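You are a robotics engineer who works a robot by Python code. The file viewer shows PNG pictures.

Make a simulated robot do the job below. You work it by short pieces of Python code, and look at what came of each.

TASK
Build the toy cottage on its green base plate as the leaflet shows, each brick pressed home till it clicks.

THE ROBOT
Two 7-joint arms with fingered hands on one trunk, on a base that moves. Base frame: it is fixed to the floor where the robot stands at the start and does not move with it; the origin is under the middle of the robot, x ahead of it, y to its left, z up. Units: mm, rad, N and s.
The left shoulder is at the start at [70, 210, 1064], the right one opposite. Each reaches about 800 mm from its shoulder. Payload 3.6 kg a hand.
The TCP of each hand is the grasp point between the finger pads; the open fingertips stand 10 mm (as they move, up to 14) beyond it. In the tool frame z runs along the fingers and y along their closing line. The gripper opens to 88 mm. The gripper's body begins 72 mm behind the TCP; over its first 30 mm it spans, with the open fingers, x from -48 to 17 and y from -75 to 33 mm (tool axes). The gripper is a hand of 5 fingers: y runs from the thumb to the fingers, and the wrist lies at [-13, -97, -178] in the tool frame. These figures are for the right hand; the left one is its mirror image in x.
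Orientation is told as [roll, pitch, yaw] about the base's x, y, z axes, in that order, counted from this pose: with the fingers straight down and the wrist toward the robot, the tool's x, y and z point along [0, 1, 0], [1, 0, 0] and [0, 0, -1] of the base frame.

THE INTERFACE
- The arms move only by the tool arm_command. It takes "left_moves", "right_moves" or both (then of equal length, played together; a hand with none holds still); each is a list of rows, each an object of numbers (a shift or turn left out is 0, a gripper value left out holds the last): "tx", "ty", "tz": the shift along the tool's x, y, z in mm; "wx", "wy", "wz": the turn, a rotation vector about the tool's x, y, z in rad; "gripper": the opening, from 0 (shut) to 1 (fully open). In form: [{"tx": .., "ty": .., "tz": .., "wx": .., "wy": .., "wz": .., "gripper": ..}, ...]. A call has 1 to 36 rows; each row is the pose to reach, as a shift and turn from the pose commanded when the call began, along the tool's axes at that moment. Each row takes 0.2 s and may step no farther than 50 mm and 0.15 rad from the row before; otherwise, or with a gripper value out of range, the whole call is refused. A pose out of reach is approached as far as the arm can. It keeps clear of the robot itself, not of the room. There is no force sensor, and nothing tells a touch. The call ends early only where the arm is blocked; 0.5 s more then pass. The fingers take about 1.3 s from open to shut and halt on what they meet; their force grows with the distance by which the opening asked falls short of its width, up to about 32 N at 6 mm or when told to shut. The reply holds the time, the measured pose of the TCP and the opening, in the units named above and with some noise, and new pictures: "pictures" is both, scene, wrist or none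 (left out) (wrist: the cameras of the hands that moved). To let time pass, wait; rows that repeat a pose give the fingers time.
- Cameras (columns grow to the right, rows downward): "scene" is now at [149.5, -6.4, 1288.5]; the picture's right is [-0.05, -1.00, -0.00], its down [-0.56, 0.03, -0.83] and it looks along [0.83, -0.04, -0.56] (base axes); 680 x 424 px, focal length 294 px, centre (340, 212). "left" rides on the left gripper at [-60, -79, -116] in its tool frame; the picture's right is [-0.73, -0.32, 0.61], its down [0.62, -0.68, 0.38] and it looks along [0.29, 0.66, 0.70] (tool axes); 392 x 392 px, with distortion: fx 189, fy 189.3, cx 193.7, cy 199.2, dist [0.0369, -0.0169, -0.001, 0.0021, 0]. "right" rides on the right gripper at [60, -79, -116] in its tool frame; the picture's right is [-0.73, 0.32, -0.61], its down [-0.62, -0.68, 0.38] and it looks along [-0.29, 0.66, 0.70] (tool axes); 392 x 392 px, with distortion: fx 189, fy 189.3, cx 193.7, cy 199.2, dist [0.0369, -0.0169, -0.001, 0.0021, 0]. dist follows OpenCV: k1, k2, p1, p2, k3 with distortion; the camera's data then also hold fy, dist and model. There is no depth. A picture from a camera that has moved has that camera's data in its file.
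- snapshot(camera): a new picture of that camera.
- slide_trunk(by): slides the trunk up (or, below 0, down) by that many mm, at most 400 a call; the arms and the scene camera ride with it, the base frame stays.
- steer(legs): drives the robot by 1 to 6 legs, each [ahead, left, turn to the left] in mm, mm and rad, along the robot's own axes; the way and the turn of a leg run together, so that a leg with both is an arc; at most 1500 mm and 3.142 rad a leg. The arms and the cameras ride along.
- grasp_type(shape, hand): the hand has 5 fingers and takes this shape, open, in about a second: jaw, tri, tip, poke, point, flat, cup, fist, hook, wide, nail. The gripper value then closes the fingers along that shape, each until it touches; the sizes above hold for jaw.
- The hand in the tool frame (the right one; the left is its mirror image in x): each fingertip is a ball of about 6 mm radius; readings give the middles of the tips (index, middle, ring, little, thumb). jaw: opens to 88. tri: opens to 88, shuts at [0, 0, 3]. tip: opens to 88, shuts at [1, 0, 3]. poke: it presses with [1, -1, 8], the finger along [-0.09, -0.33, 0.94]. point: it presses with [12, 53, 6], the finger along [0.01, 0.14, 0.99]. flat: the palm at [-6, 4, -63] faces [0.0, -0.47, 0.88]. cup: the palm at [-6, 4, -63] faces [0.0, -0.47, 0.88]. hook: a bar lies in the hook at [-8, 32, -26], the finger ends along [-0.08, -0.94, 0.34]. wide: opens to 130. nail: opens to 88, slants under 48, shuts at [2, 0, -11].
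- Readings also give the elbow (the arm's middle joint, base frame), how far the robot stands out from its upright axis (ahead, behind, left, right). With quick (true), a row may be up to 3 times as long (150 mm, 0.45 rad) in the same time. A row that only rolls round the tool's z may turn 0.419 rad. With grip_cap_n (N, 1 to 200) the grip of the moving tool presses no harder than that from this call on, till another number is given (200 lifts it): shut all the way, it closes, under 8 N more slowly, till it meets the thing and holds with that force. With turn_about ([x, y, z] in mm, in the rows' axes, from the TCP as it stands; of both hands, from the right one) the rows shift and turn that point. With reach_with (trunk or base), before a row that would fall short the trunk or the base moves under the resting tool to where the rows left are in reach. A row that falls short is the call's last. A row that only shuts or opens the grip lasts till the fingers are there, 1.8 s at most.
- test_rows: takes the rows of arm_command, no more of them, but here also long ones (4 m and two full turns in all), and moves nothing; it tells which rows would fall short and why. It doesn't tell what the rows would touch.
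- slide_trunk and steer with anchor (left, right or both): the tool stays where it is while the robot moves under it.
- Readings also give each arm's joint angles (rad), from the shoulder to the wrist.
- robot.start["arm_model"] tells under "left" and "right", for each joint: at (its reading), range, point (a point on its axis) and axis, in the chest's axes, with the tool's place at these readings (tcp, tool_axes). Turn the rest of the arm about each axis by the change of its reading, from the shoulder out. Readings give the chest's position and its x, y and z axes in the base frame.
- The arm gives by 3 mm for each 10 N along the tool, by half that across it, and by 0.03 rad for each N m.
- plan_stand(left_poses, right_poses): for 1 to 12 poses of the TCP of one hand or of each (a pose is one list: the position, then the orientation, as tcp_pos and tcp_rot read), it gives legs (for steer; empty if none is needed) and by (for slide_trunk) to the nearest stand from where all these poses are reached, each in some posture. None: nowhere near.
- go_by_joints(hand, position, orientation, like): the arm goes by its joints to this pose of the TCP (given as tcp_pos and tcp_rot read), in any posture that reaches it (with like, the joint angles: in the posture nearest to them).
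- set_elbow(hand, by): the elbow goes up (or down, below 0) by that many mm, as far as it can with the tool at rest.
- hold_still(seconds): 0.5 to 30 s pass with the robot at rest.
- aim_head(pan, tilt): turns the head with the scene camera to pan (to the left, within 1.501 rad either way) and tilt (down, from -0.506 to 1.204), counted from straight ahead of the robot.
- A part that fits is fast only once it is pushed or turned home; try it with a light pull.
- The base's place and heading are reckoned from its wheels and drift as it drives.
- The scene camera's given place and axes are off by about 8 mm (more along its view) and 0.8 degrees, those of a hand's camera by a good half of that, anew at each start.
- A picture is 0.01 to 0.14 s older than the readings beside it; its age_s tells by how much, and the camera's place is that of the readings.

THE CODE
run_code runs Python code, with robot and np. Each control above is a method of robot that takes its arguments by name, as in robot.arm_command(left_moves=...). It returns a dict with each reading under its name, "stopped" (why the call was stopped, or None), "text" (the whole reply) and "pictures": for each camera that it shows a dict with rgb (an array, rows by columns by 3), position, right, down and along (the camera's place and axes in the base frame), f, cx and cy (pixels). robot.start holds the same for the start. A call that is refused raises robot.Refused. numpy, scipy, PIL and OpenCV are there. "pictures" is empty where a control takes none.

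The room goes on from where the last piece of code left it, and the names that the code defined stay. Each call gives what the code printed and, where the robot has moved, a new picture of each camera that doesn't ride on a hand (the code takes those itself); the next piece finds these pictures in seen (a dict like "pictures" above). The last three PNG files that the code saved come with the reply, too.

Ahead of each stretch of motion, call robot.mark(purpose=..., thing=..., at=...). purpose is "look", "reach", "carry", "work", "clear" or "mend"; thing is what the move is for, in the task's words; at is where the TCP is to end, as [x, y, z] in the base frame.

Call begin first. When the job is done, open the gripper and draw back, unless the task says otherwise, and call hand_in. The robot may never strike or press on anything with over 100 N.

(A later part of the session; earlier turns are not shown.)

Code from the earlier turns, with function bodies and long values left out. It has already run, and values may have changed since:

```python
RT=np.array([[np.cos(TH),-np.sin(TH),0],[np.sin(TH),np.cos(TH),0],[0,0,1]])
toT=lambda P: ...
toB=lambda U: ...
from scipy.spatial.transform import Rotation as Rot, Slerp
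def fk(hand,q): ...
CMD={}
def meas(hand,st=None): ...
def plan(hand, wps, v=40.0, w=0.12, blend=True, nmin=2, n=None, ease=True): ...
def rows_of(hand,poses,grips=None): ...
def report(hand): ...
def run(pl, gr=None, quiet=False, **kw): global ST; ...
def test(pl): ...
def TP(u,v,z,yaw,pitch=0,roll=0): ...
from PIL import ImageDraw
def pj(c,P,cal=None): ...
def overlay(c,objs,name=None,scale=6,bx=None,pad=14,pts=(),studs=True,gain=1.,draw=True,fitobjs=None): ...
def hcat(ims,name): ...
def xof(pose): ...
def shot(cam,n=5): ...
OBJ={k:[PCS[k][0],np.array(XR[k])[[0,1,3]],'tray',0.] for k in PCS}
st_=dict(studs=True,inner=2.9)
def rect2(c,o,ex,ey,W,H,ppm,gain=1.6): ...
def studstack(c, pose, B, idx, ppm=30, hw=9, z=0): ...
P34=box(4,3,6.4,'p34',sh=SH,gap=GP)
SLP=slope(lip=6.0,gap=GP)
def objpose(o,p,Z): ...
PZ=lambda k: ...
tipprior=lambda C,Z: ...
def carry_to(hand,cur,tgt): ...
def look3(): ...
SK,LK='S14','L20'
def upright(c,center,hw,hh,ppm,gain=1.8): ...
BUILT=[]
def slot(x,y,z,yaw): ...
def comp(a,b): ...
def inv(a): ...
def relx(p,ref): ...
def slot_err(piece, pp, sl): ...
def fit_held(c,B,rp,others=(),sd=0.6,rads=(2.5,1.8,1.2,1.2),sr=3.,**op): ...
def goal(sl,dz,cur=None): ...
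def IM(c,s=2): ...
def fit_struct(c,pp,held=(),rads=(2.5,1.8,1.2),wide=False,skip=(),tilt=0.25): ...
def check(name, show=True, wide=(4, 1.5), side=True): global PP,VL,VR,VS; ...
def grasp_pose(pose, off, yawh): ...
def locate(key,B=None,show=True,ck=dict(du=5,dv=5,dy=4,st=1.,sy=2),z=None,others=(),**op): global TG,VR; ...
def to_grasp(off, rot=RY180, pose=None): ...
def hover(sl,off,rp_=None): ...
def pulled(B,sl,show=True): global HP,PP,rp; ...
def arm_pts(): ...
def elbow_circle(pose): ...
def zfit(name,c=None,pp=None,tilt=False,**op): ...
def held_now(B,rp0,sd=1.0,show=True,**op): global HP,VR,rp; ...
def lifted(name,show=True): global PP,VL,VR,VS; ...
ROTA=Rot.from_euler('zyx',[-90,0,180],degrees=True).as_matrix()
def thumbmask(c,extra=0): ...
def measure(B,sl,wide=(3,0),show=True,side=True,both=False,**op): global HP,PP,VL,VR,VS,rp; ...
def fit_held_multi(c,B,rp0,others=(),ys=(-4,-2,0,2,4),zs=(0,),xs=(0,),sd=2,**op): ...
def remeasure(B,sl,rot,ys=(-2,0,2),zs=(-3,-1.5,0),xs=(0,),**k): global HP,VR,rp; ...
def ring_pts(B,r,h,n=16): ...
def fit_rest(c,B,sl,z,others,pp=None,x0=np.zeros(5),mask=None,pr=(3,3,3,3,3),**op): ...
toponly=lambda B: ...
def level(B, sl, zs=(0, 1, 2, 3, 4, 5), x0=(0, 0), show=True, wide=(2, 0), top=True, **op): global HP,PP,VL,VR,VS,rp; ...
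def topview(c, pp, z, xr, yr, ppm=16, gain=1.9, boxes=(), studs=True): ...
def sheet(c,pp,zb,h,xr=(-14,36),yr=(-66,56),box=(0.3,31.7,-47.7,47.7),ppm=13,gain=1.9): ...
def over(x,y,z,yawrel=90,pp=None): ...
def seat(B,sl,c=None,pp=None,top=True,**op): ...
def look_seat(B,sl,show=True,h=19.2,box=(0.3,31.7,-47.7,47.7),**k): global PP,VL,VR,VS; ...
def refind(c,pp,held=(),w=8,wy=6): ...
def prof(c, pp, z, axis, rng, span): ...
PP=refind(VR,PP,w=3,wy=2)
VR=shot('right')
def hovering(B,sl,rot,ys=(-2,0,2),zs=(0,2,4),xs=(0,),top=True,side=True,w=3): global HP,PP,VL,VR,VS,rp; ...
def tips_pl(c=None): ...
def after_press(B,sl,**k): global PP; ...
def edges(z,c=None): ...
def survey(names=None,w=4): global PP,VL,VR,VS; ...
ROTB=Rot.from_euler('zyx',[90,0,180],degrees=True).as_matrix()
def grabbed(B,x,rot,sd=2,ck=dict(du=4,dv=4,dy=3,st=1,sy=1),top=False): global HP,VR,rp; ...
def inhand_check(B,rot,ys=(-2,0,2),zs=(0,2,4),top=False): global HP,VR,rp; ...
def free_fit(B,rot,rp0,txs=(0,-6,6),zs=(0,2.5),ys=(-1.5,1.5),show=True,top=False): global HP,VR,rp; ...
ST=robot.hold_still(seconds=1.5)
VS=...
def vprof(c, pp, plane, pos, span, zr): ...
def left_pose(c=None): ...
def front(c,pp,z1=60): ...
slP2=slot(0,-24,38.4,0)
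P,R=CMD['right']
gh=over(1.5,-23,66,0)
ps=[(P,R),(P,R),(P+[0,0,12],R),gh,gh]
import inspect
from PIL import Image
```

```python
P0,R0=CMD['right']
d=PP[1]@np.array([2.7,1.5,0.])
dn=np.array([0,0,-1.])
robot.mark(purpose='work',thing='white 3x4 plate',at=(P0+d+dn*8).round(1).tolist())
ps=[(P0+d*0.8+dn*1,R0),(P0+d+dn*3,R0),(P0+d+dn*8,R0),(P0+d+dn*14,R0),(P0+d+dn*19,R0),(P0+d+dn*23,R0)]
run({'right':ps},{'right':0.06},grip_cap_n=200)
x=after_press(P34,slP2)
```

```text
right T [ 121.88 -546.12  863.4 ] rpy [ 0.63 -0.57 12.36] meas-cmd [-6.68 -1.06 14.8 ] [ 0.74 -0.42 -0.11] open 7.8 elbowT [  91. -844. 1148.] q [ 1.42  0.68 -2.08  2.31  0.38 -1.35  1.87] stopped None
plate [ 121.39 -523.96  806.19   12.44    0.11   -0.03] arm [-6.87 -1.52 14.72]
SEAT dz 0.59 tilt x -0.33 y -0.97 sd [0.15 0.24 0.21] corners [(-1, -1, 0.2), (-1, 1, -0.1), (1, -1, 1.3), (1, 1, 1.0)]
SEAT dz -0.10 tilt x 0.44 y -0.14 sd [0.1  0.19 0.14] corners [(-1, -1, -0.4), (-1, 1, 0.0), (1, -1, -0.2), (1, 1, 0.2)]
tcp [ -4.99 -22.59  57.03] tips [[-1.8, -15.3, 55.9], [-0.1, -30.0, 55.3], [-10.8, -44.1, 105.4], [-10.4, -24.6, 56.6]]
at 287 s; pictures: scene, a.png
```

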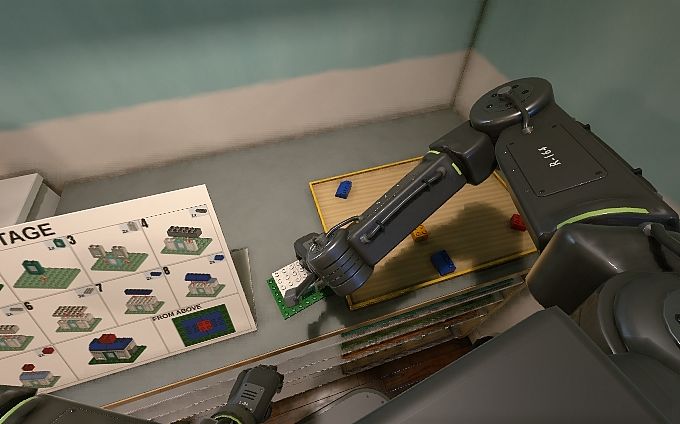

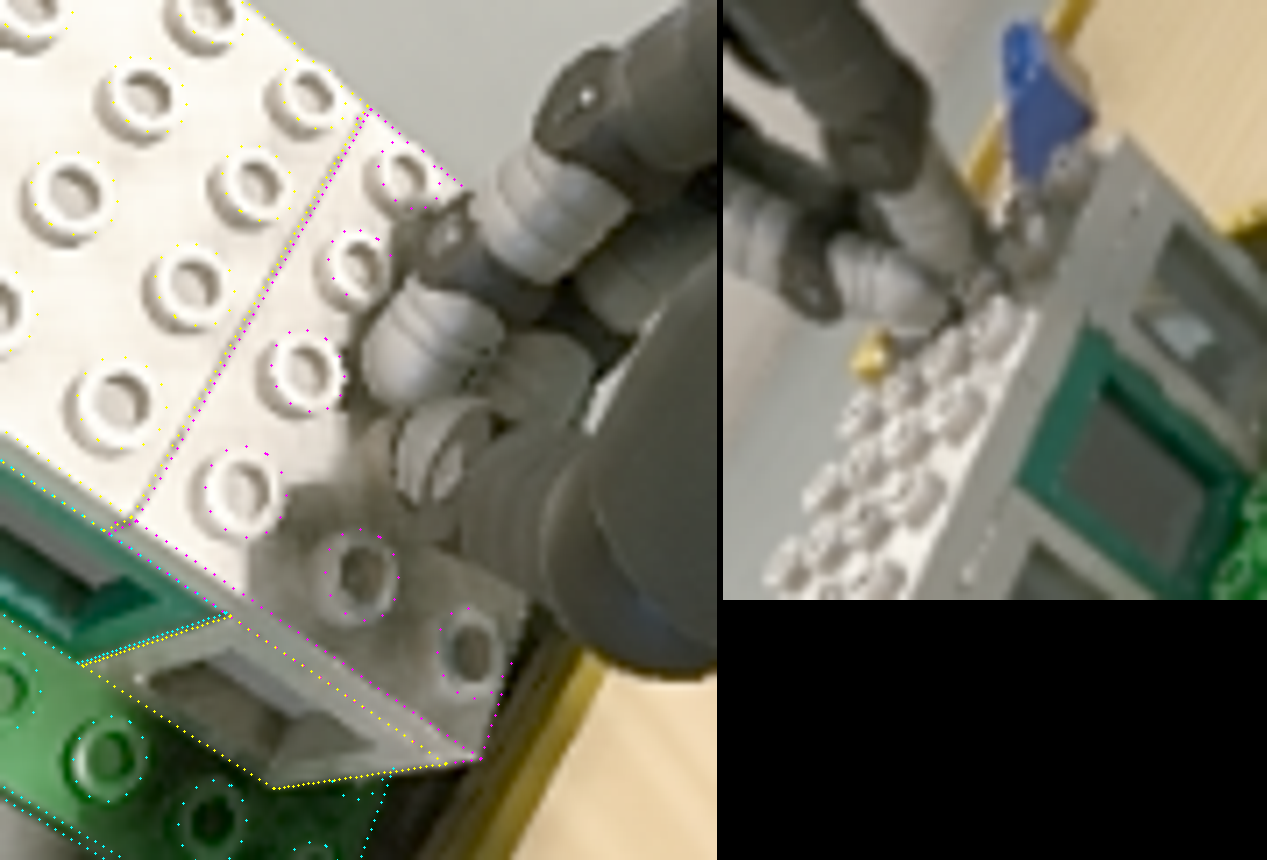

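```python
import cv2
c=shot('right',12)
im=np.clip(c['rgb'],0,255).astype(np.uint8)
print(im.shape)
Image.fromarray(im).resize((1176,1176),Image.LANCZOS).save('b.png')
```

```text
(392, 392, 3)
at 287 s; pictures: b.png
```

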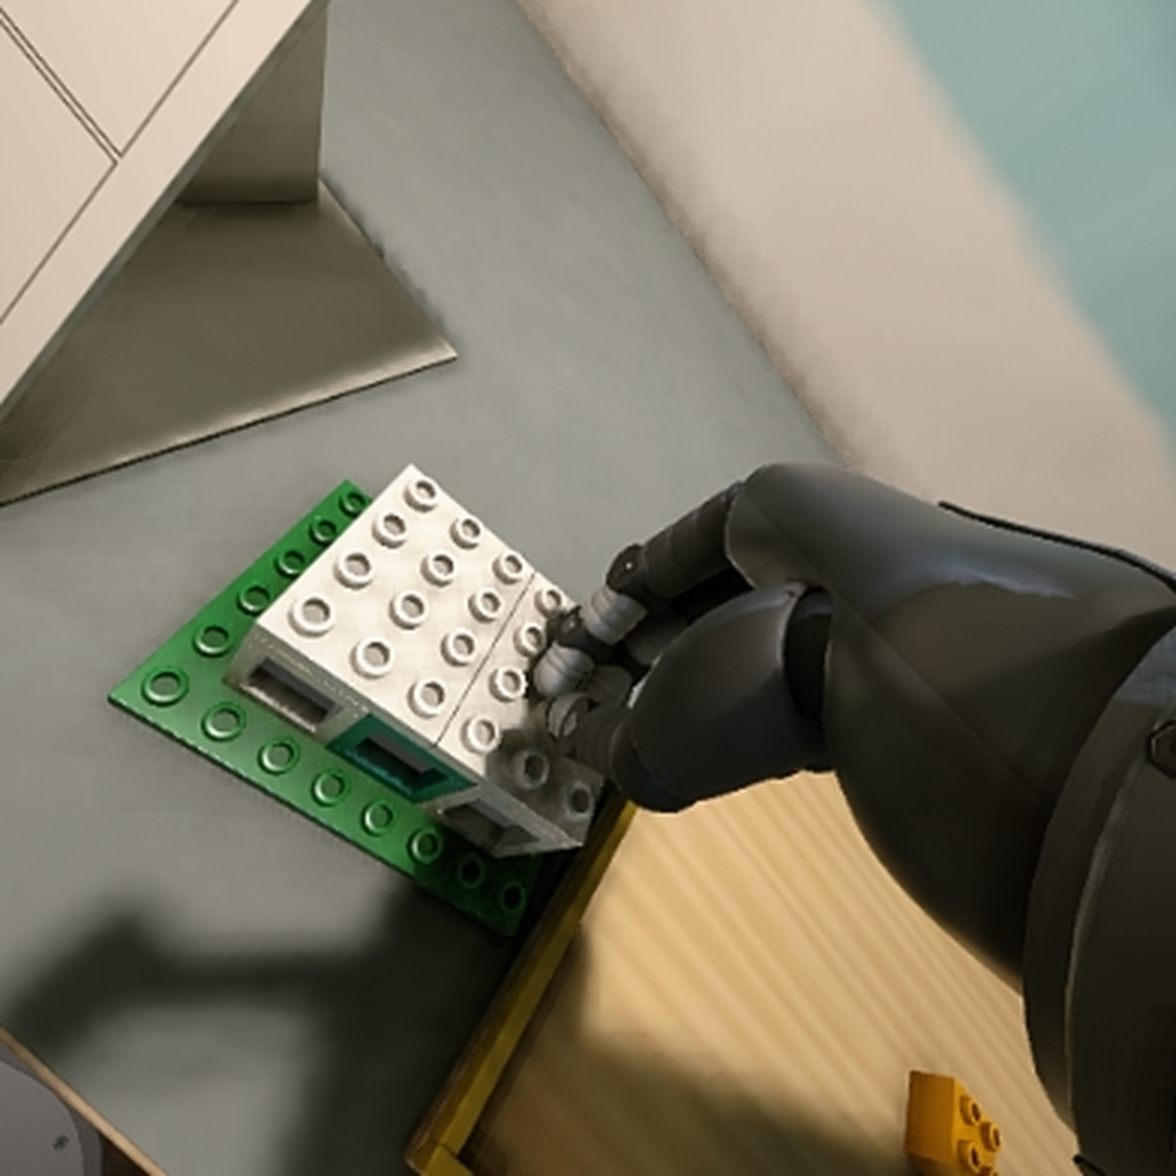

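```python
im=topview(c,PP,44.8,(-38,38),(-52,30),ppm=14,gain=0.95,studs=False); im.save('a.png')
print('back edge L',prof(c,PP,44.8,'x',(29,35),(1,5)),prof(c,PP,44.8,'x',(29,35),(14,20)),prof(c,PP,44.8,'x',(29,35),(32,46)),'R',prof(c,PP,44.8,'x',(29,35),(-5,-1.5)),prof(c,PP,44.8,'x',(29,35),(-12,-5)))
print('front edge L',prof(c,PP,44.8,'x',(-35,-29),(1,12)),prof(c,PP,44.8,'x',(-35,-29),(20,45)),'R',prof(c,PP,44.8,'x',(-35,-29),(-12,-1.5)),prof(c,PP,44.8,'x',(-35,-29),(-22,-12)))
# seam darkness along x
def seam(c,pp,z,xs,yr=(-3,3)):
    out=[]
    for x0 in xs:
        t=np.arange(yr[0],yr[1],0.1); s_=np.arange(x0-2,x0+2,0.4); Y,X=np.meshgrid(t,s_,indexing='ij')
        W=np.stack([X,Y,np.full_like(X,z)],-1)@pp[1].T+pp[0]; uv=pj(c,W).astype(np.float32); im=cv2.remap(np.asarray(c['rgb'],np.float32),uv[...,0],uv[...,1],cv2.INTER_CUBIC).mean((1,2))
        base=np.linspace(im[:8].mean(),im[-8:].mean(),len(t)); dk=np.clip(base-im,0,None)/base
        out.append((x0,round(float(dk.sum()*0.1),3),round(float((dk*t).sum()/dk.sum()),2)))
    return out
print(seam(c,PP,44.8,[-28,-16,0,16,28]))
```

```text
back edge L 31.4 31.4 31.64 R 31.44 29.69
front edge L -32.01 -32.05 R -32.0 -32.23
[(-28, 0.298, 0.15), (-16, 0.295, 0.15), (0, 0.309, 0.1), (16, 0.272, 0.19), (28, 0.491, 0.11)]
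at 287 s; pictures: a.png
```

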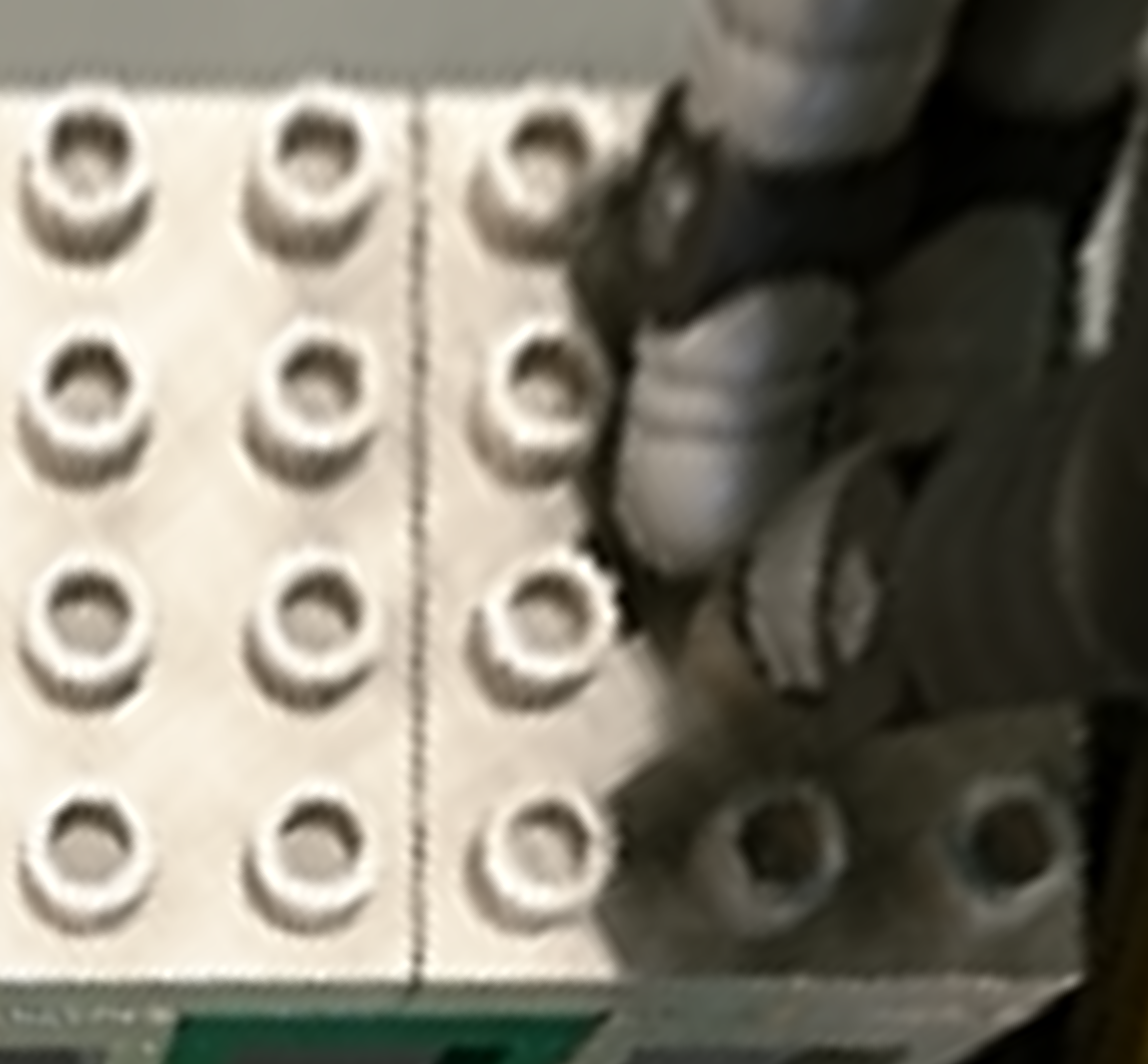

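```python
BUILT.append((P34,slP2,'plateR'))
print([ (k,getattr(SLP,k)) for k in vars(SLP) if k in ('studs','sh','sr','h','S')], list(vars(SLP).keys()))
print(np.array(SLP.V))
print({k:np.round(OBJ[k][1],1).tolist() for k in OBJ})
print([ (j['range']) for j in robot.start['arm_model']['right']['joints']] if 'joints' in robot.start['arm_model']['right'] else robot.start['arm_model']['right'])
print(ROTA,ROTB)
```

```text
[('studs', array([[-16. ,  -8. ,  19.2],
       [  0. ,  -8. ,  19.2],
       [ 16. ,  -8. ,  19.2]])), ('sr', 4.7), ('sh', 3.5)] ['V', 'studs', 'sr', 'sh', 'name', 'eq', 'E', '_in']
[[-23.7 -15.7   0. ]
 [-23.7  15.7   0. ]
 [-23.7  15.7   6. ]
 [-23.7   0.   19.2]
 [-23.7 -15.7  19.2]
 [ 23.7 -15.7   0. ]
 [ 23.7  15.7   0. ]
 [ 23.7  15.7   6. ]
 [ 23.7   0.   19.2]
 [ 23.7 -15.7  19.2]]
{'door': [360.3, -1060.2, -116.9], 's1': [348.1, -976.7, -23.7], 's2': [308.8, -917.9, 186.1], 's3': [341.0, -690.3, -37.0], 'white': [273.0, -776.3, -23.9], 'grey': [232.6, -681.9, -26.2], 'orange': [154.6, -812.9, -2.2], 's4': [67.4, -826.1, -0.1], 'win1': [60.2, -669.0, -1.6], 'win2': [210.2, -1079.9, -87.3], 'pl1': [187.4, -1010.8, -68.1], 'pl2': [166.4, -932.9, -62.0], 'red': [103.4, -1053.1, -39.3], 'plA': [390.0, -516.2, -4.7], 'plB': [299.6, -519.2, -3.6], 'plC': [125.7, -518.6, 13.7], 'doorH': [279.8, -497.6, 819.4, -77.3, -9.3, -4.4]}
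{'at': [1.11509, 1.85092, -0.90059, 1.8127, 1.73364, -1.11631, 0.02182], 'range': [[-1.15192, 2.96706], [-0.40143, 2.56563], [-2.56563, 2.56563], [0.03491, 2.51327], [-2.86234, 2.86234], [-1.41372, 1.41372], [-3.00197, 3.00197]], 'point': [[68.2, -141.3, 0.4], [68.2, -209.3, 0.5], [45.3, -297.7, 11.7], [19.6, -510.3, 44.6], [110.6, -537.1, 67.5], [304.9, -533.1, 105.6], [338.1, -533.2, 61.8]], 'axis': [[0.0, -1.0, 0.001], [-0.4385, -0.0009, -0.8987], [-0.2485, -0.9609, 0.1222], [-0.1928, 0.1727, 0.9659], [0.9811, 0.0201, 0.1922], [0.0177, -0.9997, 0.0145], [0.6037, -0.0009, -0.7972]], 'slides': [False, False, False, False, False, False, False], 'tcp': [402.2, -520.8, -72.0], 'tool_axes': [[-0.0003, 1.0, -0.0013], [1.0, 0.0003, 0.0023], [0.0023, -0.0013, -1.0]]}
[[ 0.  1.  0.]
 [ 1. -0. -0.]
 [-0.  0. -1.]] [[ 0. -1.  0.]
 [-1. -0. -0.]
 [ 0.  0. -1.]]
at 287 s; pictures: none, as the robot has not moved
```

```python
P0,R0=CMD['right']; up=(P0+[0,0,70],R0)
def tt(name,*poses):
    r_=robot.test_rows(right_moves=rows_of('right',[up]+list(poses))); print(name,'->',r_['text'][:420]); 
tt('s2 yaw6',TP(309,-918,880,6),TP(309,-918,815,6))
tt('s3 yaw143',TP(341,-690,880,90),TP(341,-690,880,143),TP(341,-690,815,143))
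tt('s3 yaw-37',TP(341,-690,880,-37),TP(341,-690,815,-37))
tt('s4 yaw180',TP(67,-826,900,90),TP(67,-826,880,180),TP(67,-826,815,180))
tt('s4 yaw0',TP(67,-826,880,0),TP(67,-826,815,0))
tt('s1 yaw-24',TP(346,-976,880,-24),TP(346,-976,815,-24))
tt('back right yaw-77',over(16,-24,100,-45),over(16,-24,100,-90),over(16,-24,55,-90))
tt('back left yaw-77',over(16,24,100,-45),over(16,24,100,-90),over(16,24,55,-90))
tt('back left yaw102',over(16,24,100,45),over(16,24,100,90),over(16,24,45,90))
tt('front left yaw102',over(-16,24,100,45),over(-16,24,100,90),over(-16,24,45,90))
```

```text
s2 yaw6 -> every row is in reach
right fingertips at the last pose, as now bent (base frame): [[1217.0, -591.0, 812.0], [1228.0, -600.0, 812.0], [1232.0, -618.0, 862.0], [1238.0, -624.0, 867.0], [1218.0, -604.0, 814.0]]
s3 yaw143 -> right hand would fall short: row 3, 4 (row 3: joint 5, 6 at its end (1 is at the shoulder); short by 1.0 mm and 0.454 rad; no clear posture reaches the last pose from here; it does with the base 100.0 mm ahead and 0.0 to the left; it does with the tool turned by [0.07, -0.524, 0.0] rad about the base axes; with reach_with the robot looks for a place from which the rows are in reach)
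right fingertips at the last pose,
s3 yaw-37 -> every row is in reach
right fingertips at the last pose, as now bent (base frame): [[1088.0, -405.0, 814.0], [1091.0, -418.0, 814.0], [1082.0, -434.0, 863.0], [1082.0, -443.0, 868.0], [1080.0, -415.0, 816.0]]
s4 yaw180 -> right hand would fall short: row 3 (row 3: joint 3, 6 at its end (1 is at the shoulder); short by 2.0 mm and 0.105 rad; another posture of the arm reaches the last pose; with reach_with the robot looks for a place from which the rows are in reach)
right fingertips at the last pose, as now bent (base frame): [[983.0, -708.0, 811.0], [973.0, -698.0, 811.0], [971.0, -681.0, 861.0], [966.0, -674.0, 866.0], [984.0, -695.0
s4 yaw0 -> right hand would fall short: row 2, 3 (row 2: joint 4 at its end (1 is at the shoulder); short by 234.0 mm and 0.175 rad; another posture of the arm reaches the last pose; with reach_with the robot looks for a place from which the rows are in reach)
right fingertips at the last pose, as now bent (base frame): [[979.0, -692.0, 811.0], [990.0, -701.0, 811.0], [991.0, -720.0, 860.0], [997.0, -727.0, 865.0], [979.0, -705
s1 yaw-24 -> every row is in reach
right fingertips at the last pose, as now bent (base frame): [[1288.0, -607.0, 812.0], [1294.0, -620.0, 812.0], [1288.0, -637.0, 862.0], [1290.0, -646.0, 867.0], [1282.0, -619.0, 814.0]]
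back right yaw-77 -> right hand would fall short: row 3, 4 (row 3: joint 3, 7 at its end (1 is at the shoulder); short by 1.0 mm and 0.07 rad; another posture of the arm reaches the last pose; with reach_with the robot looks for a place from which the rows are in reach)
right fingertips at the last pose, as now bent (base frame): [[848.0, -441.0, 859.0], [841.0, -453.0, 859.0], [824.0, -459.0, 909.0], [818.0, -466.0, 914.0], [835.0, -443
back left yaw-77 -> right hand would fall short: row 4 (row 4: joint 3, 7 at its end (1 is at the shoulder); short by 24.0 mm and 0.017 rad; another posture of the arm reaches the last pose; with reach_with the robot looks for a place from which the rows are in reach)
right fingertips at the last pose, as now bent (base frame): [[808.0, -414.0, 859.0], [801.0, -426.0, 859.0], [784.0, -432.0, 909.0], [778.0, -439.0, 914.0], [795.0, -417.
back left yaw102 -> right hand would fall short: row 3 (row 3: joint 3 at its end (1 is at the shoulder); short by 0.0 mm and 0.262 rad; another posture of the arm reaches the last pose; with reach_with the robot looks for a place from which the rows are in reach)
right fingertips at the last pose, as now bent (base frame): [[793.0, -421.0, 849.0], [800.0, -409.0, 849.0], [817.0, -404.0, 899.0], [823.0, -397.0, 904.0], [806.0, -419.0, 8
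front left yaw102 -> every row is in reach
right fingertips at the last pose, as now bent (base frame): [[776.0, -448.0, 849.0], [783.0, -436.0, 849.0], [799.0, -431.0, 899.0], [805.0, -424.0, 904.0], [788.0, -445.0, 851.0]]
at 287 s; pictures: scene
```

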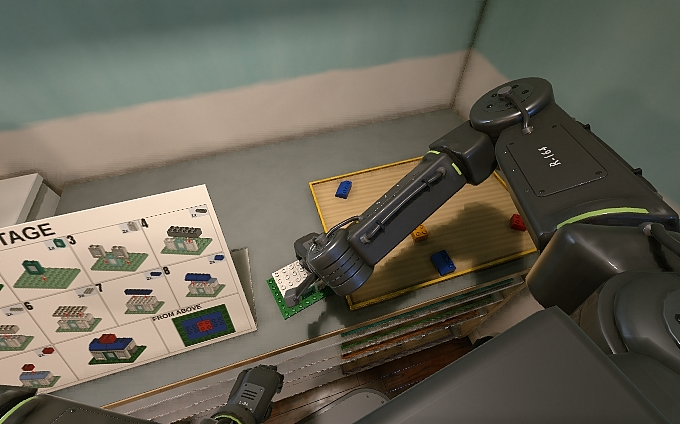

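```python
from scipy.optimize import least_squares
RNG=np.array(robot.start['arm_model']['right']['range'])
def fkB(q,dz=0):
    p,R,pts=fk('right',q); Cx=np.array(ST['chest axes']).T; c=np.array(ST['chest position'])+[0,0,dz]; return Cx@p+c,Cx@R,pts@Cx.T+c
p,R,_=fkB(ST['right_joint angles']); pm,Rm=meas('right'); print(p-pm,Rot.from_matrix(R@Rm.T).as_rotvec())
def ik(pose,q0,dz=0,q3=None,reg=0.02):
    def f(q):
        p,R,_=fkB(q,dz); e=np.r_[(p-pose[0])/100,Rot.from_matrix(R@pose[1].T).as_rotvec()]
        return np.r_[e,reg*0.01*(q-q0),[] if q3 is None else [(q[2]-q3)]]
    r=least_squares(f,np.clip(q0,RNG[:,0]+.02,RNG[:,1]-.02),bounds=(RNG[:,0]+.01,RNG[:,1]-.01),xtol=1e-5,ftol=1e-6,max_nfev=60); return r.x,np.linalg.norm(r.fun[:6])
def scan(name,pose,dz=0,q0=None):
    q=np.array(ST['right_joint angles'] if q0 is None else q0); out=[]
    for q3 in np.arange(-2.5,0.6,0.3):
        qq,e=ik(pose,q,dz,q3)
        if e<0.01: q=qq; out.append((qq,toT(fkB(qq,dz)[2][3])))
    print(name)
    for qq,el in out: print('   ',qq.round(2),el.round())
import time; t0=time.time()
scan('s4 yaw0',TP(67,-826,815,0)); scan('s4 yaw180',TP(67,-826,815,180)); print(time.time()-t0)
scan('back right -77',over(16,-24,55,-90)); scan('back right 102',over(16,-24,55,90)); scan('back left 102',over(16,24,55,90)); scan('s2 6',TP(309,-918,815,6))
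```

```text
[-2.17 -2.6  -1.03] [-0. -0.  0.]
s4 yaw0
    [ 1.56  1.71 -2.5   2.32 -0.01 -0.74  1.57] [ -171. -1014.  1180.]
    [ 1.23  1.67 -2.2   2.32 -0.05 -0.74  1.66] [ -157. -1014.  1190.]
    [ 0.92  1.66 -1.9   2.32 -0.07 -0.75  1.71] [ -149. -1013.  1195.]
    [ 0.6   1.65 -1.6   2.32 -0.09 -0.75  1.75] [ -143. -1012.  1200.]
    [ 0.29  1.66 -1.3   2.32 -0.11 -0.75  1.79] [ -136. -1011.  1204.]
    [-0.03  1.67 -1.    2.32 -0.14 -0.76  1.84] [ -128. -1010.  1209.]
    [-0.36  1.7  -0.7   2.32 -0.17 -0.76  1.91] [ -116. -1007.  1216.]
    [-0.73  1.82 -0.4   2.32 -0.26 -0.79  2.11] [ -83. -996. 1234.]
s4 yaw180
    [ 1.71  1.08 -2.5   1.78  1.95 -1.27 -2.56] [  10. -946. 1203.]
    [ 1.5   1.17 -2.2   1.78  1.83 -1.4  -2.51] [ -10. -960. 1177.]
1.0684666633605957
back right -77
back right 102
    [ 1.83  0.58 -2.5   1.87 -0.53  0.32  1.75] [  96. -823. 1250.]
    [ 1.63  0.73 -2.2   1.87 -1.07  0.5   2.16] [  82. -861. 1201.]
    [ 1.4   0.82 -1.9   1.87 -1.31  0.67  2.28] [  66. -880. 1157.]
    [ 1.17  0.85 -1.6   1.87 -1.46  0.84  2.33] [  48. -888. 1115.]
    [ 0.93  0.83 -1.3   1.87 -1.58  1.    2.34] [  30. -887. 1075.]
    [ 0.71  0.76 -1.    1.87 -1.7   1.18  2.32] [   8. -876. 1032.]
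    [ 0.5   0.61 -0.7   1.87 -1.84  1.4   2.28] [ -19. -848.  985.]
back left 102
    [ 1.83  0.42 -2.5   1.86  2.71 -0.24 -1.37] [ 110. -777. 1256.]
    [ 1.63  0.6  -2.2   1.86  1.99 -0.43 -0.8 ] [ 100. -823. 1203.]
    [ 1.4   0.69 -1.9   1.86  1.73 -0.64 -0.68] [  85. -847. 1152.]
    [ 1.16  0.72 -1.6   1.86  1.58 -0.83 -0.66] [  66. -856. 1105.]
    [ 0.93  0.7  -1.3   1.86  1.45 -1.02 -0.67] [  44. -855. 1059.]
    [ 0.7   0.62 -1.    1.86  1.33 -1.22 -0.71] [  17. -840. 1012.]
s2 6
    [ 1.66  1.11 -2.5   1.32  1.55 -0.14  0.41] [   2. -952. 1194.]
    [ 1.48  1.19 -2.2   1.32  1.45 -0.25  0.37] [ -14. -962. 1175.]
    [ 1.28  1.22 -1.9   1.32  1.39 -0.33  0.33] [ -27. -968. 1157.]
    [ 1.06  1.24 -1.6   1.32  1.34 -0.41  0.28] [ -37. -970. 1141.]
    [ 0.85  1.23 -1.3   1.32  1.28 -0.48  0.24] [ -46. -971. 1124.]
    [ 0.64  1.2  -1.    1.32  1.23 -0.56  0.18] [ -55. -969. 1105.]
    [ 0.46  1.13 -0.7   1.32  1.15 -0.65  0.12] [ -64. -963. 1081.]
    [ 0.31  1.02 -0.4   1.32  1.06 -0.78  0.02] [ -73. -950. 1050.]
    [ 0.24  0.85 -0.1   1.32  0.91 -0.93 -0.11] [ -78. -923. 1011.]
    [ 0.25  0.62  0.2   1.32  0.71 -1.11 -0.31] [ -71. -876.  972.]
    [ 0.35  0.37  0.5   1.32  0.47 -1.26 -0.55] [ -47. -815.  950.]
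at 287 s; pictures: none, as the robot has not moved
```

```python
def leaned(pose,tilt=0,lean=0):
    # tilt>0: thumb side up (about tool x); lean: about tool y
    return pose[0],pose[1]@Rot.from_rotvec([0,lean,0],degrees=True).as_matrix()@Rot.from_rotvec([tilt,0,0],degrees=True).as_matrix()
p=leaned(TP(0,0,0,0),tilt=8); print('thumb z',(p[1]@[0,-30,3])[2],'finger z',(p[1]@[0,30,3])[2], 'wrist',RT.T@p[1]@[-13,-97,-178])
p=leaned(TP(0,0,0,0),lean=20); print('wrist',RT.T@p[1]@[-13,-97,-178])
print(robot.start['stands out'])
def margin(pose,dz=0):
    best=None
    for q0 in ([1.5,1.1,-2.2,1.5,1.8,-1.0,-2.0],[1.4,.7,-2.1,2.2,.4,-1.2,1.9],[1.4,.7,-2.1,2.2,-.9,-1.2,2.6],[1.4,.8,-1.9,1.5,-1.3,.7,2.3]):
        q=np.array(q0)
        for q3 in np.arange(-2.5,0.6,0.25):
            qq,e=ik(pose,q,dz,q3)
            if e<0.01:
                q=qq; m=np.minimum(qq-RNG[:,0],RNG[:,1]-qq).min()
                if best is None or m>best[0]: best=(m,qq)
    return None if best is None else (round(best[0],2),best[1].round(2).tolist())
for nm,pose in (('s3 143',TP(341,-690,820,143)),('s4 180',TP(67,-826,820,180)),('-77',over(16,-24,58,-90))):
    for lean in (-25,-12,0,12,25):
        print(nm,lean,margin(leaned(pose,0,lean)),margin(leaned(pose,7,lean)))
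```

```text
thumb z 1.2043888225772519 finger z -7.145997235026673 wrist [-71.28 -13.   189.77]
wrist [-97.   -73.1  162.82]
[516.0, 267.0, 492.0, 593.0]
s3 143 -25 None (np.float64(0.17), [1.38, 0.5, -2.25, 0.6, -0.28, 1.25, 0.34])
s3 143 -12 None None
s3 143 0 None None
s3 143 12 None None
s3 143 25 None None
s4 180 -25 (np.float64(0.07), [1.7, 1.22, -2.5, 1.65, -0.9, 1.28, 0.02]) (np.float64(0.17), [1.55, 1.37, -2.25, 1.74, -1.06, 1.24, 0.11])
s4 180 -12 (np.float64(0.07), [1.73, 1.17, -2.5, 1.74, 2.07, -1.27, -2.82]) (np.float64(0.15), [1.58, 1.32, -2.25, 1.84, -1.27, 1.26, 0.43])
s4 180 0 (np.float64(0.07), [1.73, 1.09, -2.5, 1.8, 1.94, -1.29, -2.55]) (np.float64(0.1), [1.57, 1.25, -2.25, 1.9, -1.41, 1.32, 0.69])
s4 180 12 (np.float64(0.07), [1.7, 0.99, -2.5, 1.82, 1.86, -1.33, -2.31]) (np.float64(0.07), [1.73, 1.05, -2.5, 1.93, 1.71, -1.27, -2.22])
s4 180 25 (np.float64(0.02), [1.65, 0.86, -2.5, 1.8, -1.33, 1.4, 1.06]) (np.float64(0.06), [1.67, 0.9, -2.5, 1.91, -1.48, 1.35, 1.15])
-77 -25 None (np.float64(0.04), [1.8, -0.02, -2.5, 1.47, 2.14, -1.38, 2.48])
-77 -12 (np.float64(0.07), [1.85, -0.08, -2.5, 1.63, 1.96, -1.32, 2.79]) (np.float64(0.07), [1.88, -0.01, -2.5, 1.68, 1.97, -1.21, 2.76])
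-77 0 None None
-77 12 (np.float64(0.07), [1.89, -0.1, -2.5, 1.9, 1.57, -1.24, -2.88]) (np.float64(0.07), [1.92, -0.02, -2.5, 1.97, 1.49, -1.14, -2.87])
-77 25 (np.float64(0.07), [1.85, -0.12, -2.5, 1.99, 1.35, -1.34, -2.56]) (np.float64(0.07), [1.87, -0.03, -2.5, 2.07, 1.23, -1.27, -2.53])
at 287 s; pictures: none, as the robot has not moved
```

```python
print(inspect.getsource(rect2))
cS=shot('scene',16); cS['key']=SK
def topT(c,z,ur,vr,ppm=8,gain=1.6):
    o=toB([ur[1],vr[1],z]); im=rect2(c,o,-RT[:,1],-RT[:,0],vr[1]-vr[0],ur[1]-ur[0],ppm,gain); D=ImageDraw.Draw(im)
    for u in range(int(np.ceil(ur[0]/10)*10),int(ur[1]),10): D.line([(0,(ur[1]-u)*ppm),(14,(ur[1]-u)*ppm)],fill=(255,255,255)); D.text((16,(ur[1]-u)*ppm-5),str(u),fill=(255,255,255))
    for v in range(int(np.ceil(vr[0]/10)*10),int(vr[1]),10): D.line([((vr[1]-v)*ppm,0),((vr[1]-v)*ppm,14)],fill=(255,255,255)); D.text(((vr[1]-v)*ppm-10,16),str(v),fill=(255,255,255))
    return im
hcat([topT(cS,815,(0,110),(-870,-780)),overlay(cS,[PZ('s4')],None,700,gain=1.8,pad=20)],'a.png')
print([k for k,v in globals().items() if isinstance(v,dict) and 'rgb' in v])
```

```text
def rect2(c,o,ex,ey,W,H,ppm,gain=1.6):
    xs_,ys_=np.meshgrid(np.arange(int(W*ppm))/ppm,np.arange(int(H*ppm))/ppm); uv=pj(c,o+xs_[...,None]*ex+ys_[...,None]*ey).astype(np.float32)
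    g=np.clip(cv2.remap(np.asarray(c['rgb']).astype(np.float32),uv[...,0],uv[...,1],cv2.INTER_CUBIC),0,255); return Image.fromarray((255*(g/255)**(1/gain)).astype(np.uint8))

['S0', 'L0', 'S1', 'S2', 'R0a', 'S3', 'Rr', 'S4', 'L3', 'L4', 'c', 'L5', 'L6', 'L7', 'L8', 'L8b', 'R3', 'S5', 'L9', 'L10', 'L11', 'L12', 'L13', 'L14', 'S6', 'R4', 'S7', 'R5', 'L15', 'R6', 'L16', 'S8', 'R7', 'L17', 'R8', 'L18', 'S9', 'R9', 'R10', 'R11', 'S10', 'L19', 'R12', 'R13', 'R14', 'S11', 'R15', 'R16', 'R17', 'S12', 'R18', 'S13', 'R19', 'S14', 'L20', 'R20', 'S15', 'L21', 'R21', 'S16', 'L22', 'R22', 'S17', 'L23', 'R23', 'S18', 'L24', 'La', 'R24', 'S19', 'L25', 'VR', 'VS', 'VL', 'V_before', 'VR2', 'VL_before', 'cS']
at 287 s; pictures: a.png
```

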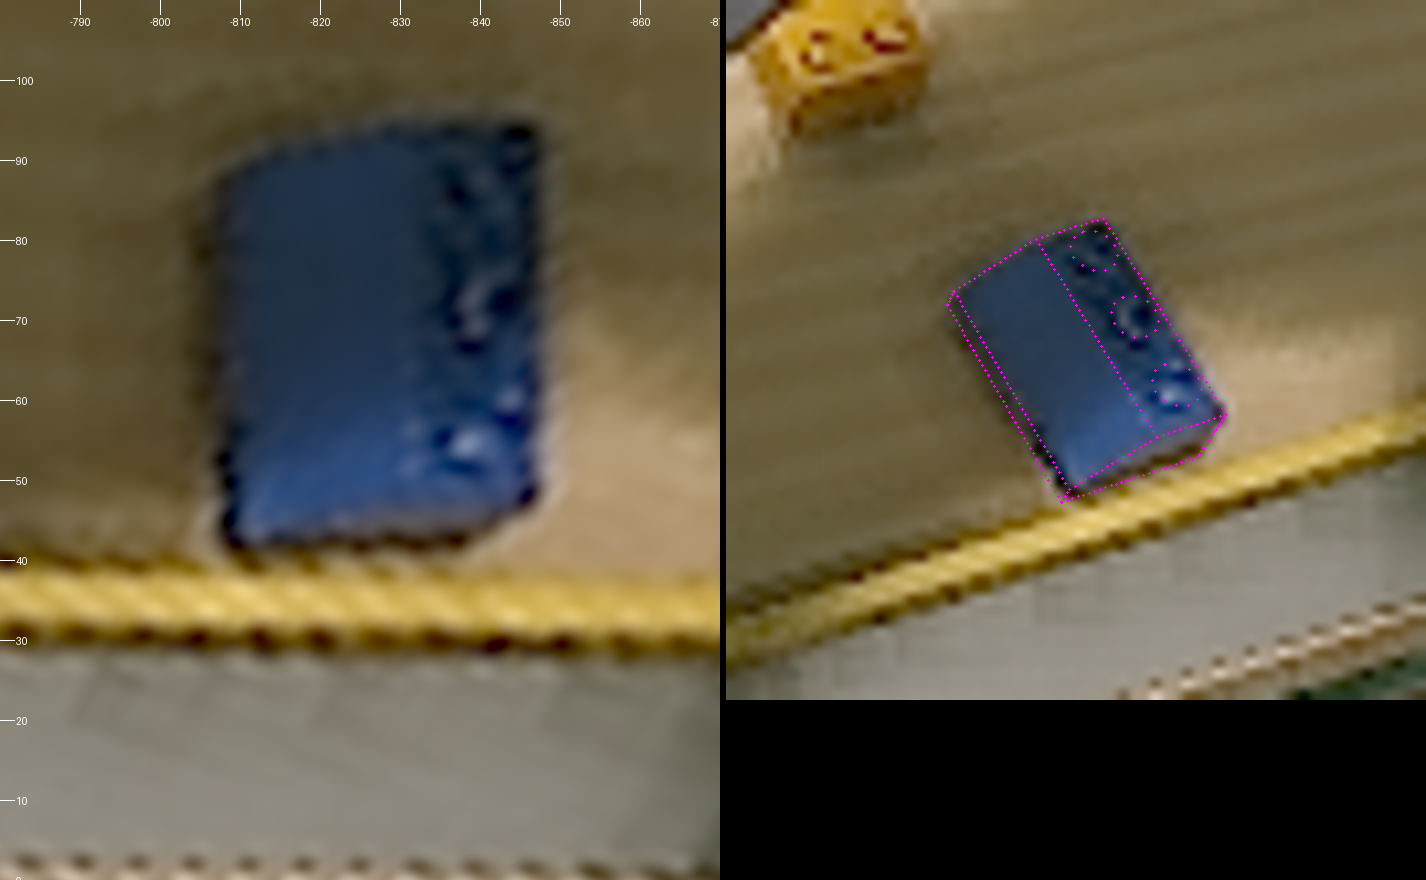

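```python
for dz in (0,60,100,140):
    print(dz,'s4',margin(TP(67,-832,825,180),dz),margin(TP(67,-832,880,180),dz),'s1',margin(TP(346,-976,820,-24),dz),'place',margin(over(16,-24,58,90),dz),margin(over(-16,24,58,90),dz))
scan('s4 180 dz100',TP(67,-832,825,180),100,q0=[1.7,1.1,-2.5,1.8,1.9,-1.3,-2.5])
scan('s4 180 dz100 hi',TP(67,-832,870,180),100,q0=[1.7,1.1,-2.5,1.8,1.9,-1.3,-2.5])
```

```text
0 s4 (np.float64(0.07), [1.74, 1.12, -2.5, 1.8, 1.94, -1.31, -2.56]) (np.float64(0.16), [-0.99, 2.15, 0.25, 1.9, 2.13, -1.24, -2.62]) s1 (np.float64(0.82), [1.2, 1.11, -1.75, 1.1, 1.05, -0.56, 0.98]) place (np.float64(0.64), [1.29, 0.84, -1.75, 1.87, -1.39, 0.76, 2.32]) (np.float64(0.52), [1.05, 0.78, -1.5, 1.99, 1.45, -0.88, -0.56])
60 s4 (np.float64(0.14), [1.4, 1.08, -2.25, 1.65, -1.29, 1.27, 0.55]) (np.float64(0.07), [1.73, 1.11, -2.5, 1.79, 1.94, -1.3, -2.57]) s1 (np.float64(0.85), [0.95, 0.98, -1.5, 0.88, 1.01, -0.48, 0.88]) place (np.float64(0.72), [1.16, 0.78, -1.75, 1.75, -1.41, 0.69, 2.21]) (np.float64(0.65), [1.12, 0.72, -1.75, 1.86, 1.48, -0.66, -0.64])
100 s4 (np.float64(0.22), [1.29, 0.99, -2.25, 1.52, -1.26, 1.19, 0.5]) (np.float64(0.11), [1.44, 1.11, -2.25, 1.69, -1.29, 1.31, 0.57]) s1 (np.float64(0.62), [0.98, 0.84, -1.75, 0.65, 1.27, -0.32, 0.8]) place (np.float64(0.76), [1.08, 0.74, -1.75, 1.64, 1.74, -0.65, -1.02]) (np.float64(0.76), [1.03, 0.68, -1.75, 1.76, 1.48, -0.62, -0.72])
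140 s4 (np.float64(0.29), [1.19, 0.9, -2.25, 1.37, 1.93, -1.12, -2.71]) (np.float64(0.19), [1.33, 1.02, -2.25, 1.57, -1.27, 1.22, 0.52]) s1 None place (np.float64(0.8), [1.0, 0.68, -1.75, 1.51, 1.79, -0.61, -1.13]) (np.float64(0.82), [0.96, 0.63, -1.75, 1.63, 1.51, -0.57, -0.83])
s4 180 dz100
    [ 1.44  0.9  -2.5   1.52  2.03 -1.07 -2.7 ] [  43. -909. 1254.]
    [ 1.26  1.   -2.2   1.52  1.86 -1.21 -2.64] [  17. -928. 1232.]
    [ 1.06  1.06 -1.9   1.52  1.73 -1.33 -2.61] [  -4. -939. 1210.]
s4 180 dz100 hi
    [ 1.57  1.   -2.5   1.66  1.97 -1.17 -2.63] [  26. -930. 1281.]
    [ 1.38  1.1  -2.2   1.66  1.83 -1.3  -2.58] [   3. -947. 1257.]
    [ 1.16  1.15 -1.9   1.67  1.73 -1.4  -2.55] [ -16. -956. 1236.]
at 287 s; pictures: none, as the robot has not moved
```

```python
P0,R0=CMD['right']; ch0=np.array(ST['chest position'])
robot.mark(purpose='clear',thing='white 3x4 plate',at=(P0+[0,0,90]).round(1).tolist())
ST=robot.slide_trunk(by=90,anchor='left'); dch=np.array(ST['chest position'])-ch0; print(dch,ST['stopped'],ST['trunk travel left (down, up)'])
CMD['right']=(P0+[0,0,90],R0); report('right'); report('left')
survey(['plateL','plateR'])
```

```text
[ 5.   7.1 89.2] None [-830.0, 110.0]
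right T [ 126.12 -546.04  937.4 ] rpy [ 0.4  -0.57 12.14] meas-cmd [-2.44 -0.98 -1.2 ] [ 0.51 -0.47 -0.34] open 5.9 elbowT [  93. -843. 1233.] q [ 1.39  0.67 -2.09  2.29  0.35 -1.35  1.88] stopped None
left T [ -56.2  -425.14  797.  ] rpy [  0.17  -0.23 -31.87] meas-cmd [-2.04 -0.82 -0.6 ] [ 0.07 -0.11 -0.11] open 13.8 elbowT [ -24. -135. 1127.] q [ 1.02  0.47 -2.45  2.14 -0.3  -1.19  1.81] stopped None
plate [ 121.78 -523.55  806.17   12.44    0.02    0.14]
plateL SEAT dz 0.06 tilt x -0.16 y 0.13 sd [0.09 0.18 0.16] corners [(1, 1, -0.1), (1, -1, 0.1), (-1, 1, 0.1), (-1, -1, 0.2)]
plateL dz, tilt x, tilt y [ 0.1 -0.   0. ] sd [0.07 0.02 0.02]
plateR SEAT dz -0.12 tilt x 1.07 y -0.10 sd [0.07 0.17 0.15] corners [(-1, -1, -0.6), (-1, 1, 0.3), (1, -1, -0.5), (1, 1, 0.4)]
plateR dz, tilt x, tilt y [-0.    0.01 -0.  ] sd [0.07 0.02 0.02]
at 289 s; pictures: scene, a.png
```

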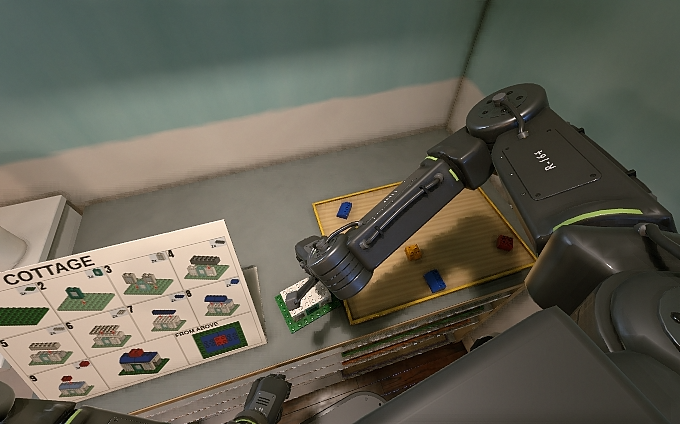

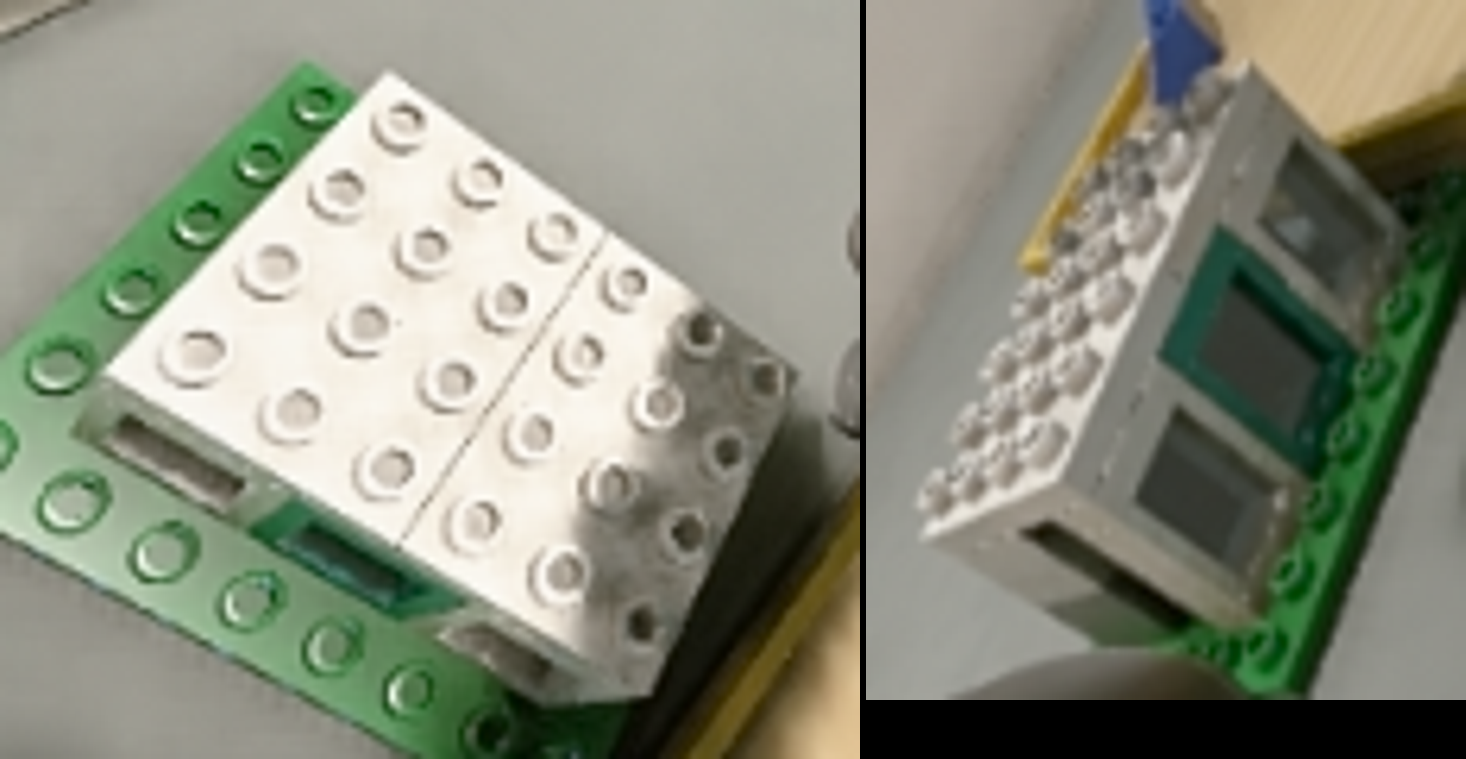

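```python
B,p4=PZ('s4'); print(xof(p4))
g=grasp_pose(p4,(-6,0,19),180); print(toT(g[0]))
hv=(g[0]+[0,0,22],g[1])
pl={'right':plan('right',[TP(115,-690,915,90),TP(85,-800,880,155),hv],v=40,w=0.135)}
print(len(pl['right'])); r_=test(pl)
```

```text
[  67.44 -826.13  806.06   -0.11    0.      0.  ]
[  67.44 -832.13  825.06]
23
every row is in reach
right fingertips at the last pose, as now bent (base frame): [[985.0, -714.0, 841.0], [975.0, -704.0, 841.0], [975.0, -685.0, 892.0], [969.0, -677.0, 897.0], [992.0, -698.0, 842.0]]
at 289 s; pictures: scene
```

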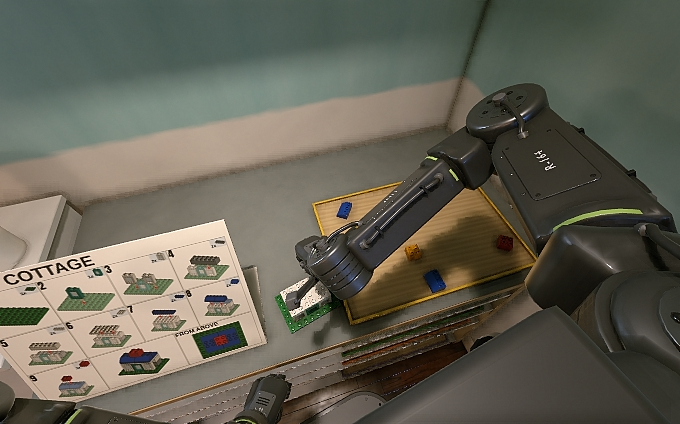

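```python
robot.mark(purpose='reach',thing='blue slope brick',at=g[0].round(1).tolist())
n=len(pl['right']); run(pl,{'right':list(np.clip(np.linspace(0.06,1.2,n),0,0.68))})
x=locate('s4'); print(np.array(VR['tips'])[[0,1,4]])
```

```text
right T [  65.9  -835.47  846.5 ] rpy [ -0.57   0.34 179.91] meas-cmd [-1.54 -3.34 -0.56] [ 0.57 -0.34 -0.09] open 58.6 elbowT [   5. -949. 1242.] q [ 1.33  1.1  -2.19  1.65  1.81 -1.25 -2.59] stopped None
edges n/median/inl [(180, 0.28, 0.87)]
s4 found [  67.93 -824.52  805.88    0.02] sd [0.22 0.17 0.37 0.17] arm [-2.   -2.36 -0.78]
in tool [-8.54 -2.69 40.3 ] rot [ 90.39  -0.68 179.72]
[[  7.   36.    3.4]
 [ -7.1  35.5   3. ]
 [  0.4 -36.1   2.9]]
at 295 s; pictures: scene, a.png
```

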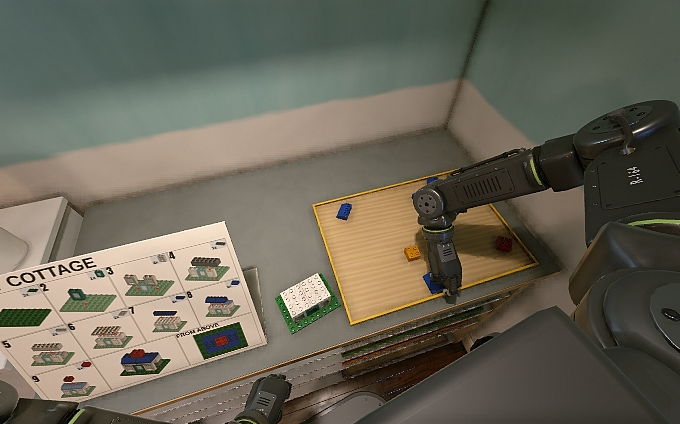

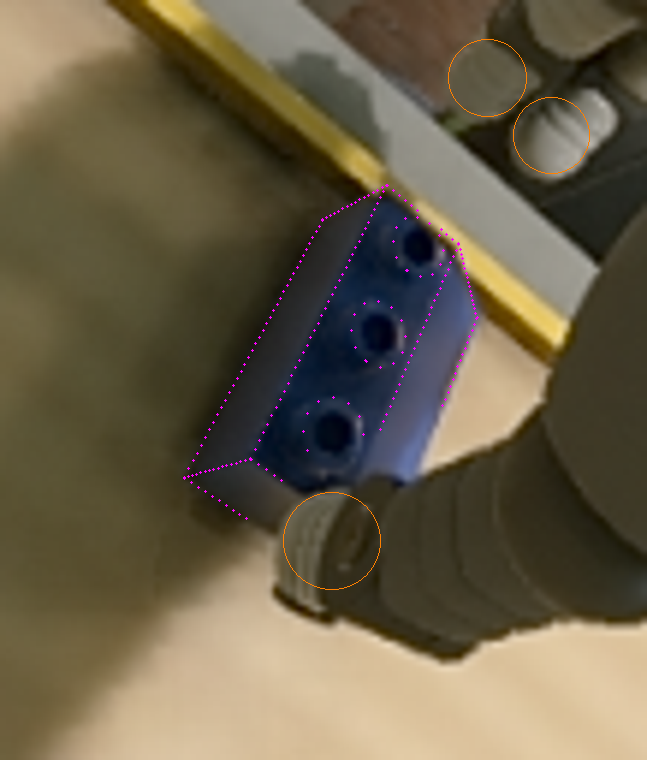

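```python
hcat([topT(VR,805.9,(0,60),(-880,-780),ppm=7),topT(VR,815,(0,60),(-880,-780),ppm=7)],'a.png')
print(toT(np.array(VR['position'])))
print(st_)
```

```text
[ 142.8  -895.59  962.7 ]
{'studs': True, 'inner': 2.9}
at 295 s; pictures: a.png
```

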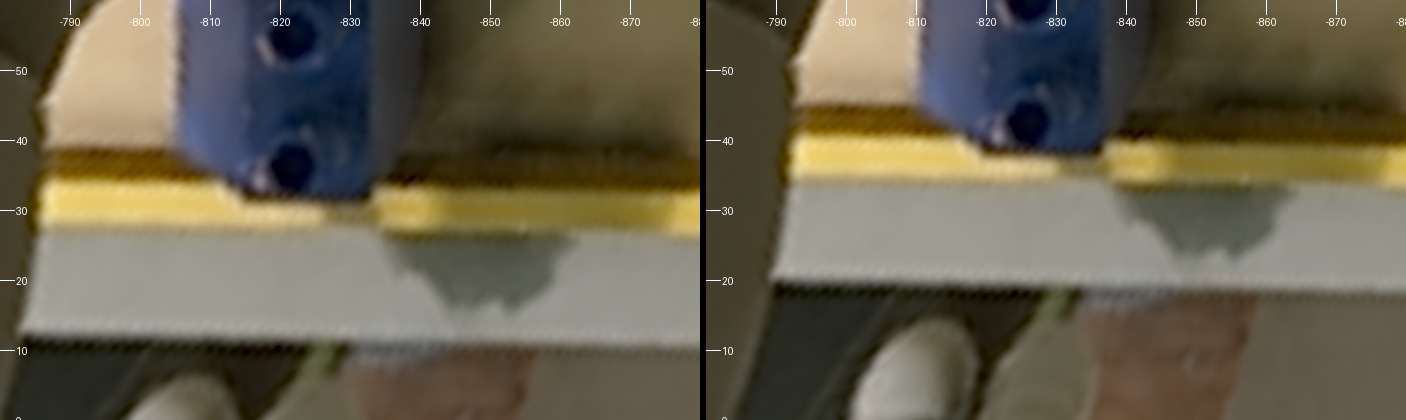

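```python
OBJ['s4'][1][:]=x[[0,1,3]]
g=to_grasp((-5,0,17.5),ROTB); print(toT(g[0]))
P0,R0=CMD['right']
ps=plan('right',[(g[0]+[0,0,9],g[1]),g],n=4); 
run({'right':ps+[g]*5},{'right':[0.68,0.68,0.68,0.66,0.62,0.58,0.53,0.48,0.43]},grip_cap_n=10)
grabbed(SLP,x,ROTB)
```

```text
[  70.38 -828.1   824.36]
right T [  67.28 -829.71  823.9 ] rpy [   0.4    -0.06 -179.92] meas-cmd [-3.11 -1.61 -0.46] [ 0.27 -0.22 -0.31] open 42.4 elbowT [  23. -934. 1230.] q [ 1.31  1.02 -2.24  1.58  1.84 -1.21 -2.6 ] stopped None
edges n/median/inl [(124, 0.22, 0.87)]
[  65.7  -825.35  806.22   -0.56]
edges n/median/inl [(128, 0.19, 0.89)]
in-hand change [-0.15  0.16  0.14] [ 0.47 -1.03 -0.27]
in hand [-4.03  0.42 17.78] [ 0.5  -1.4   0.38] world [  65.61 -825.03  806.09   -0.29   -0.46    1.04] [[8.1, 28.8, 2.6], [-6.9, 28.7, 3.5], [-0.3, -27.0, 3.3]]
at 297 s; pictures: scene, a.png
```

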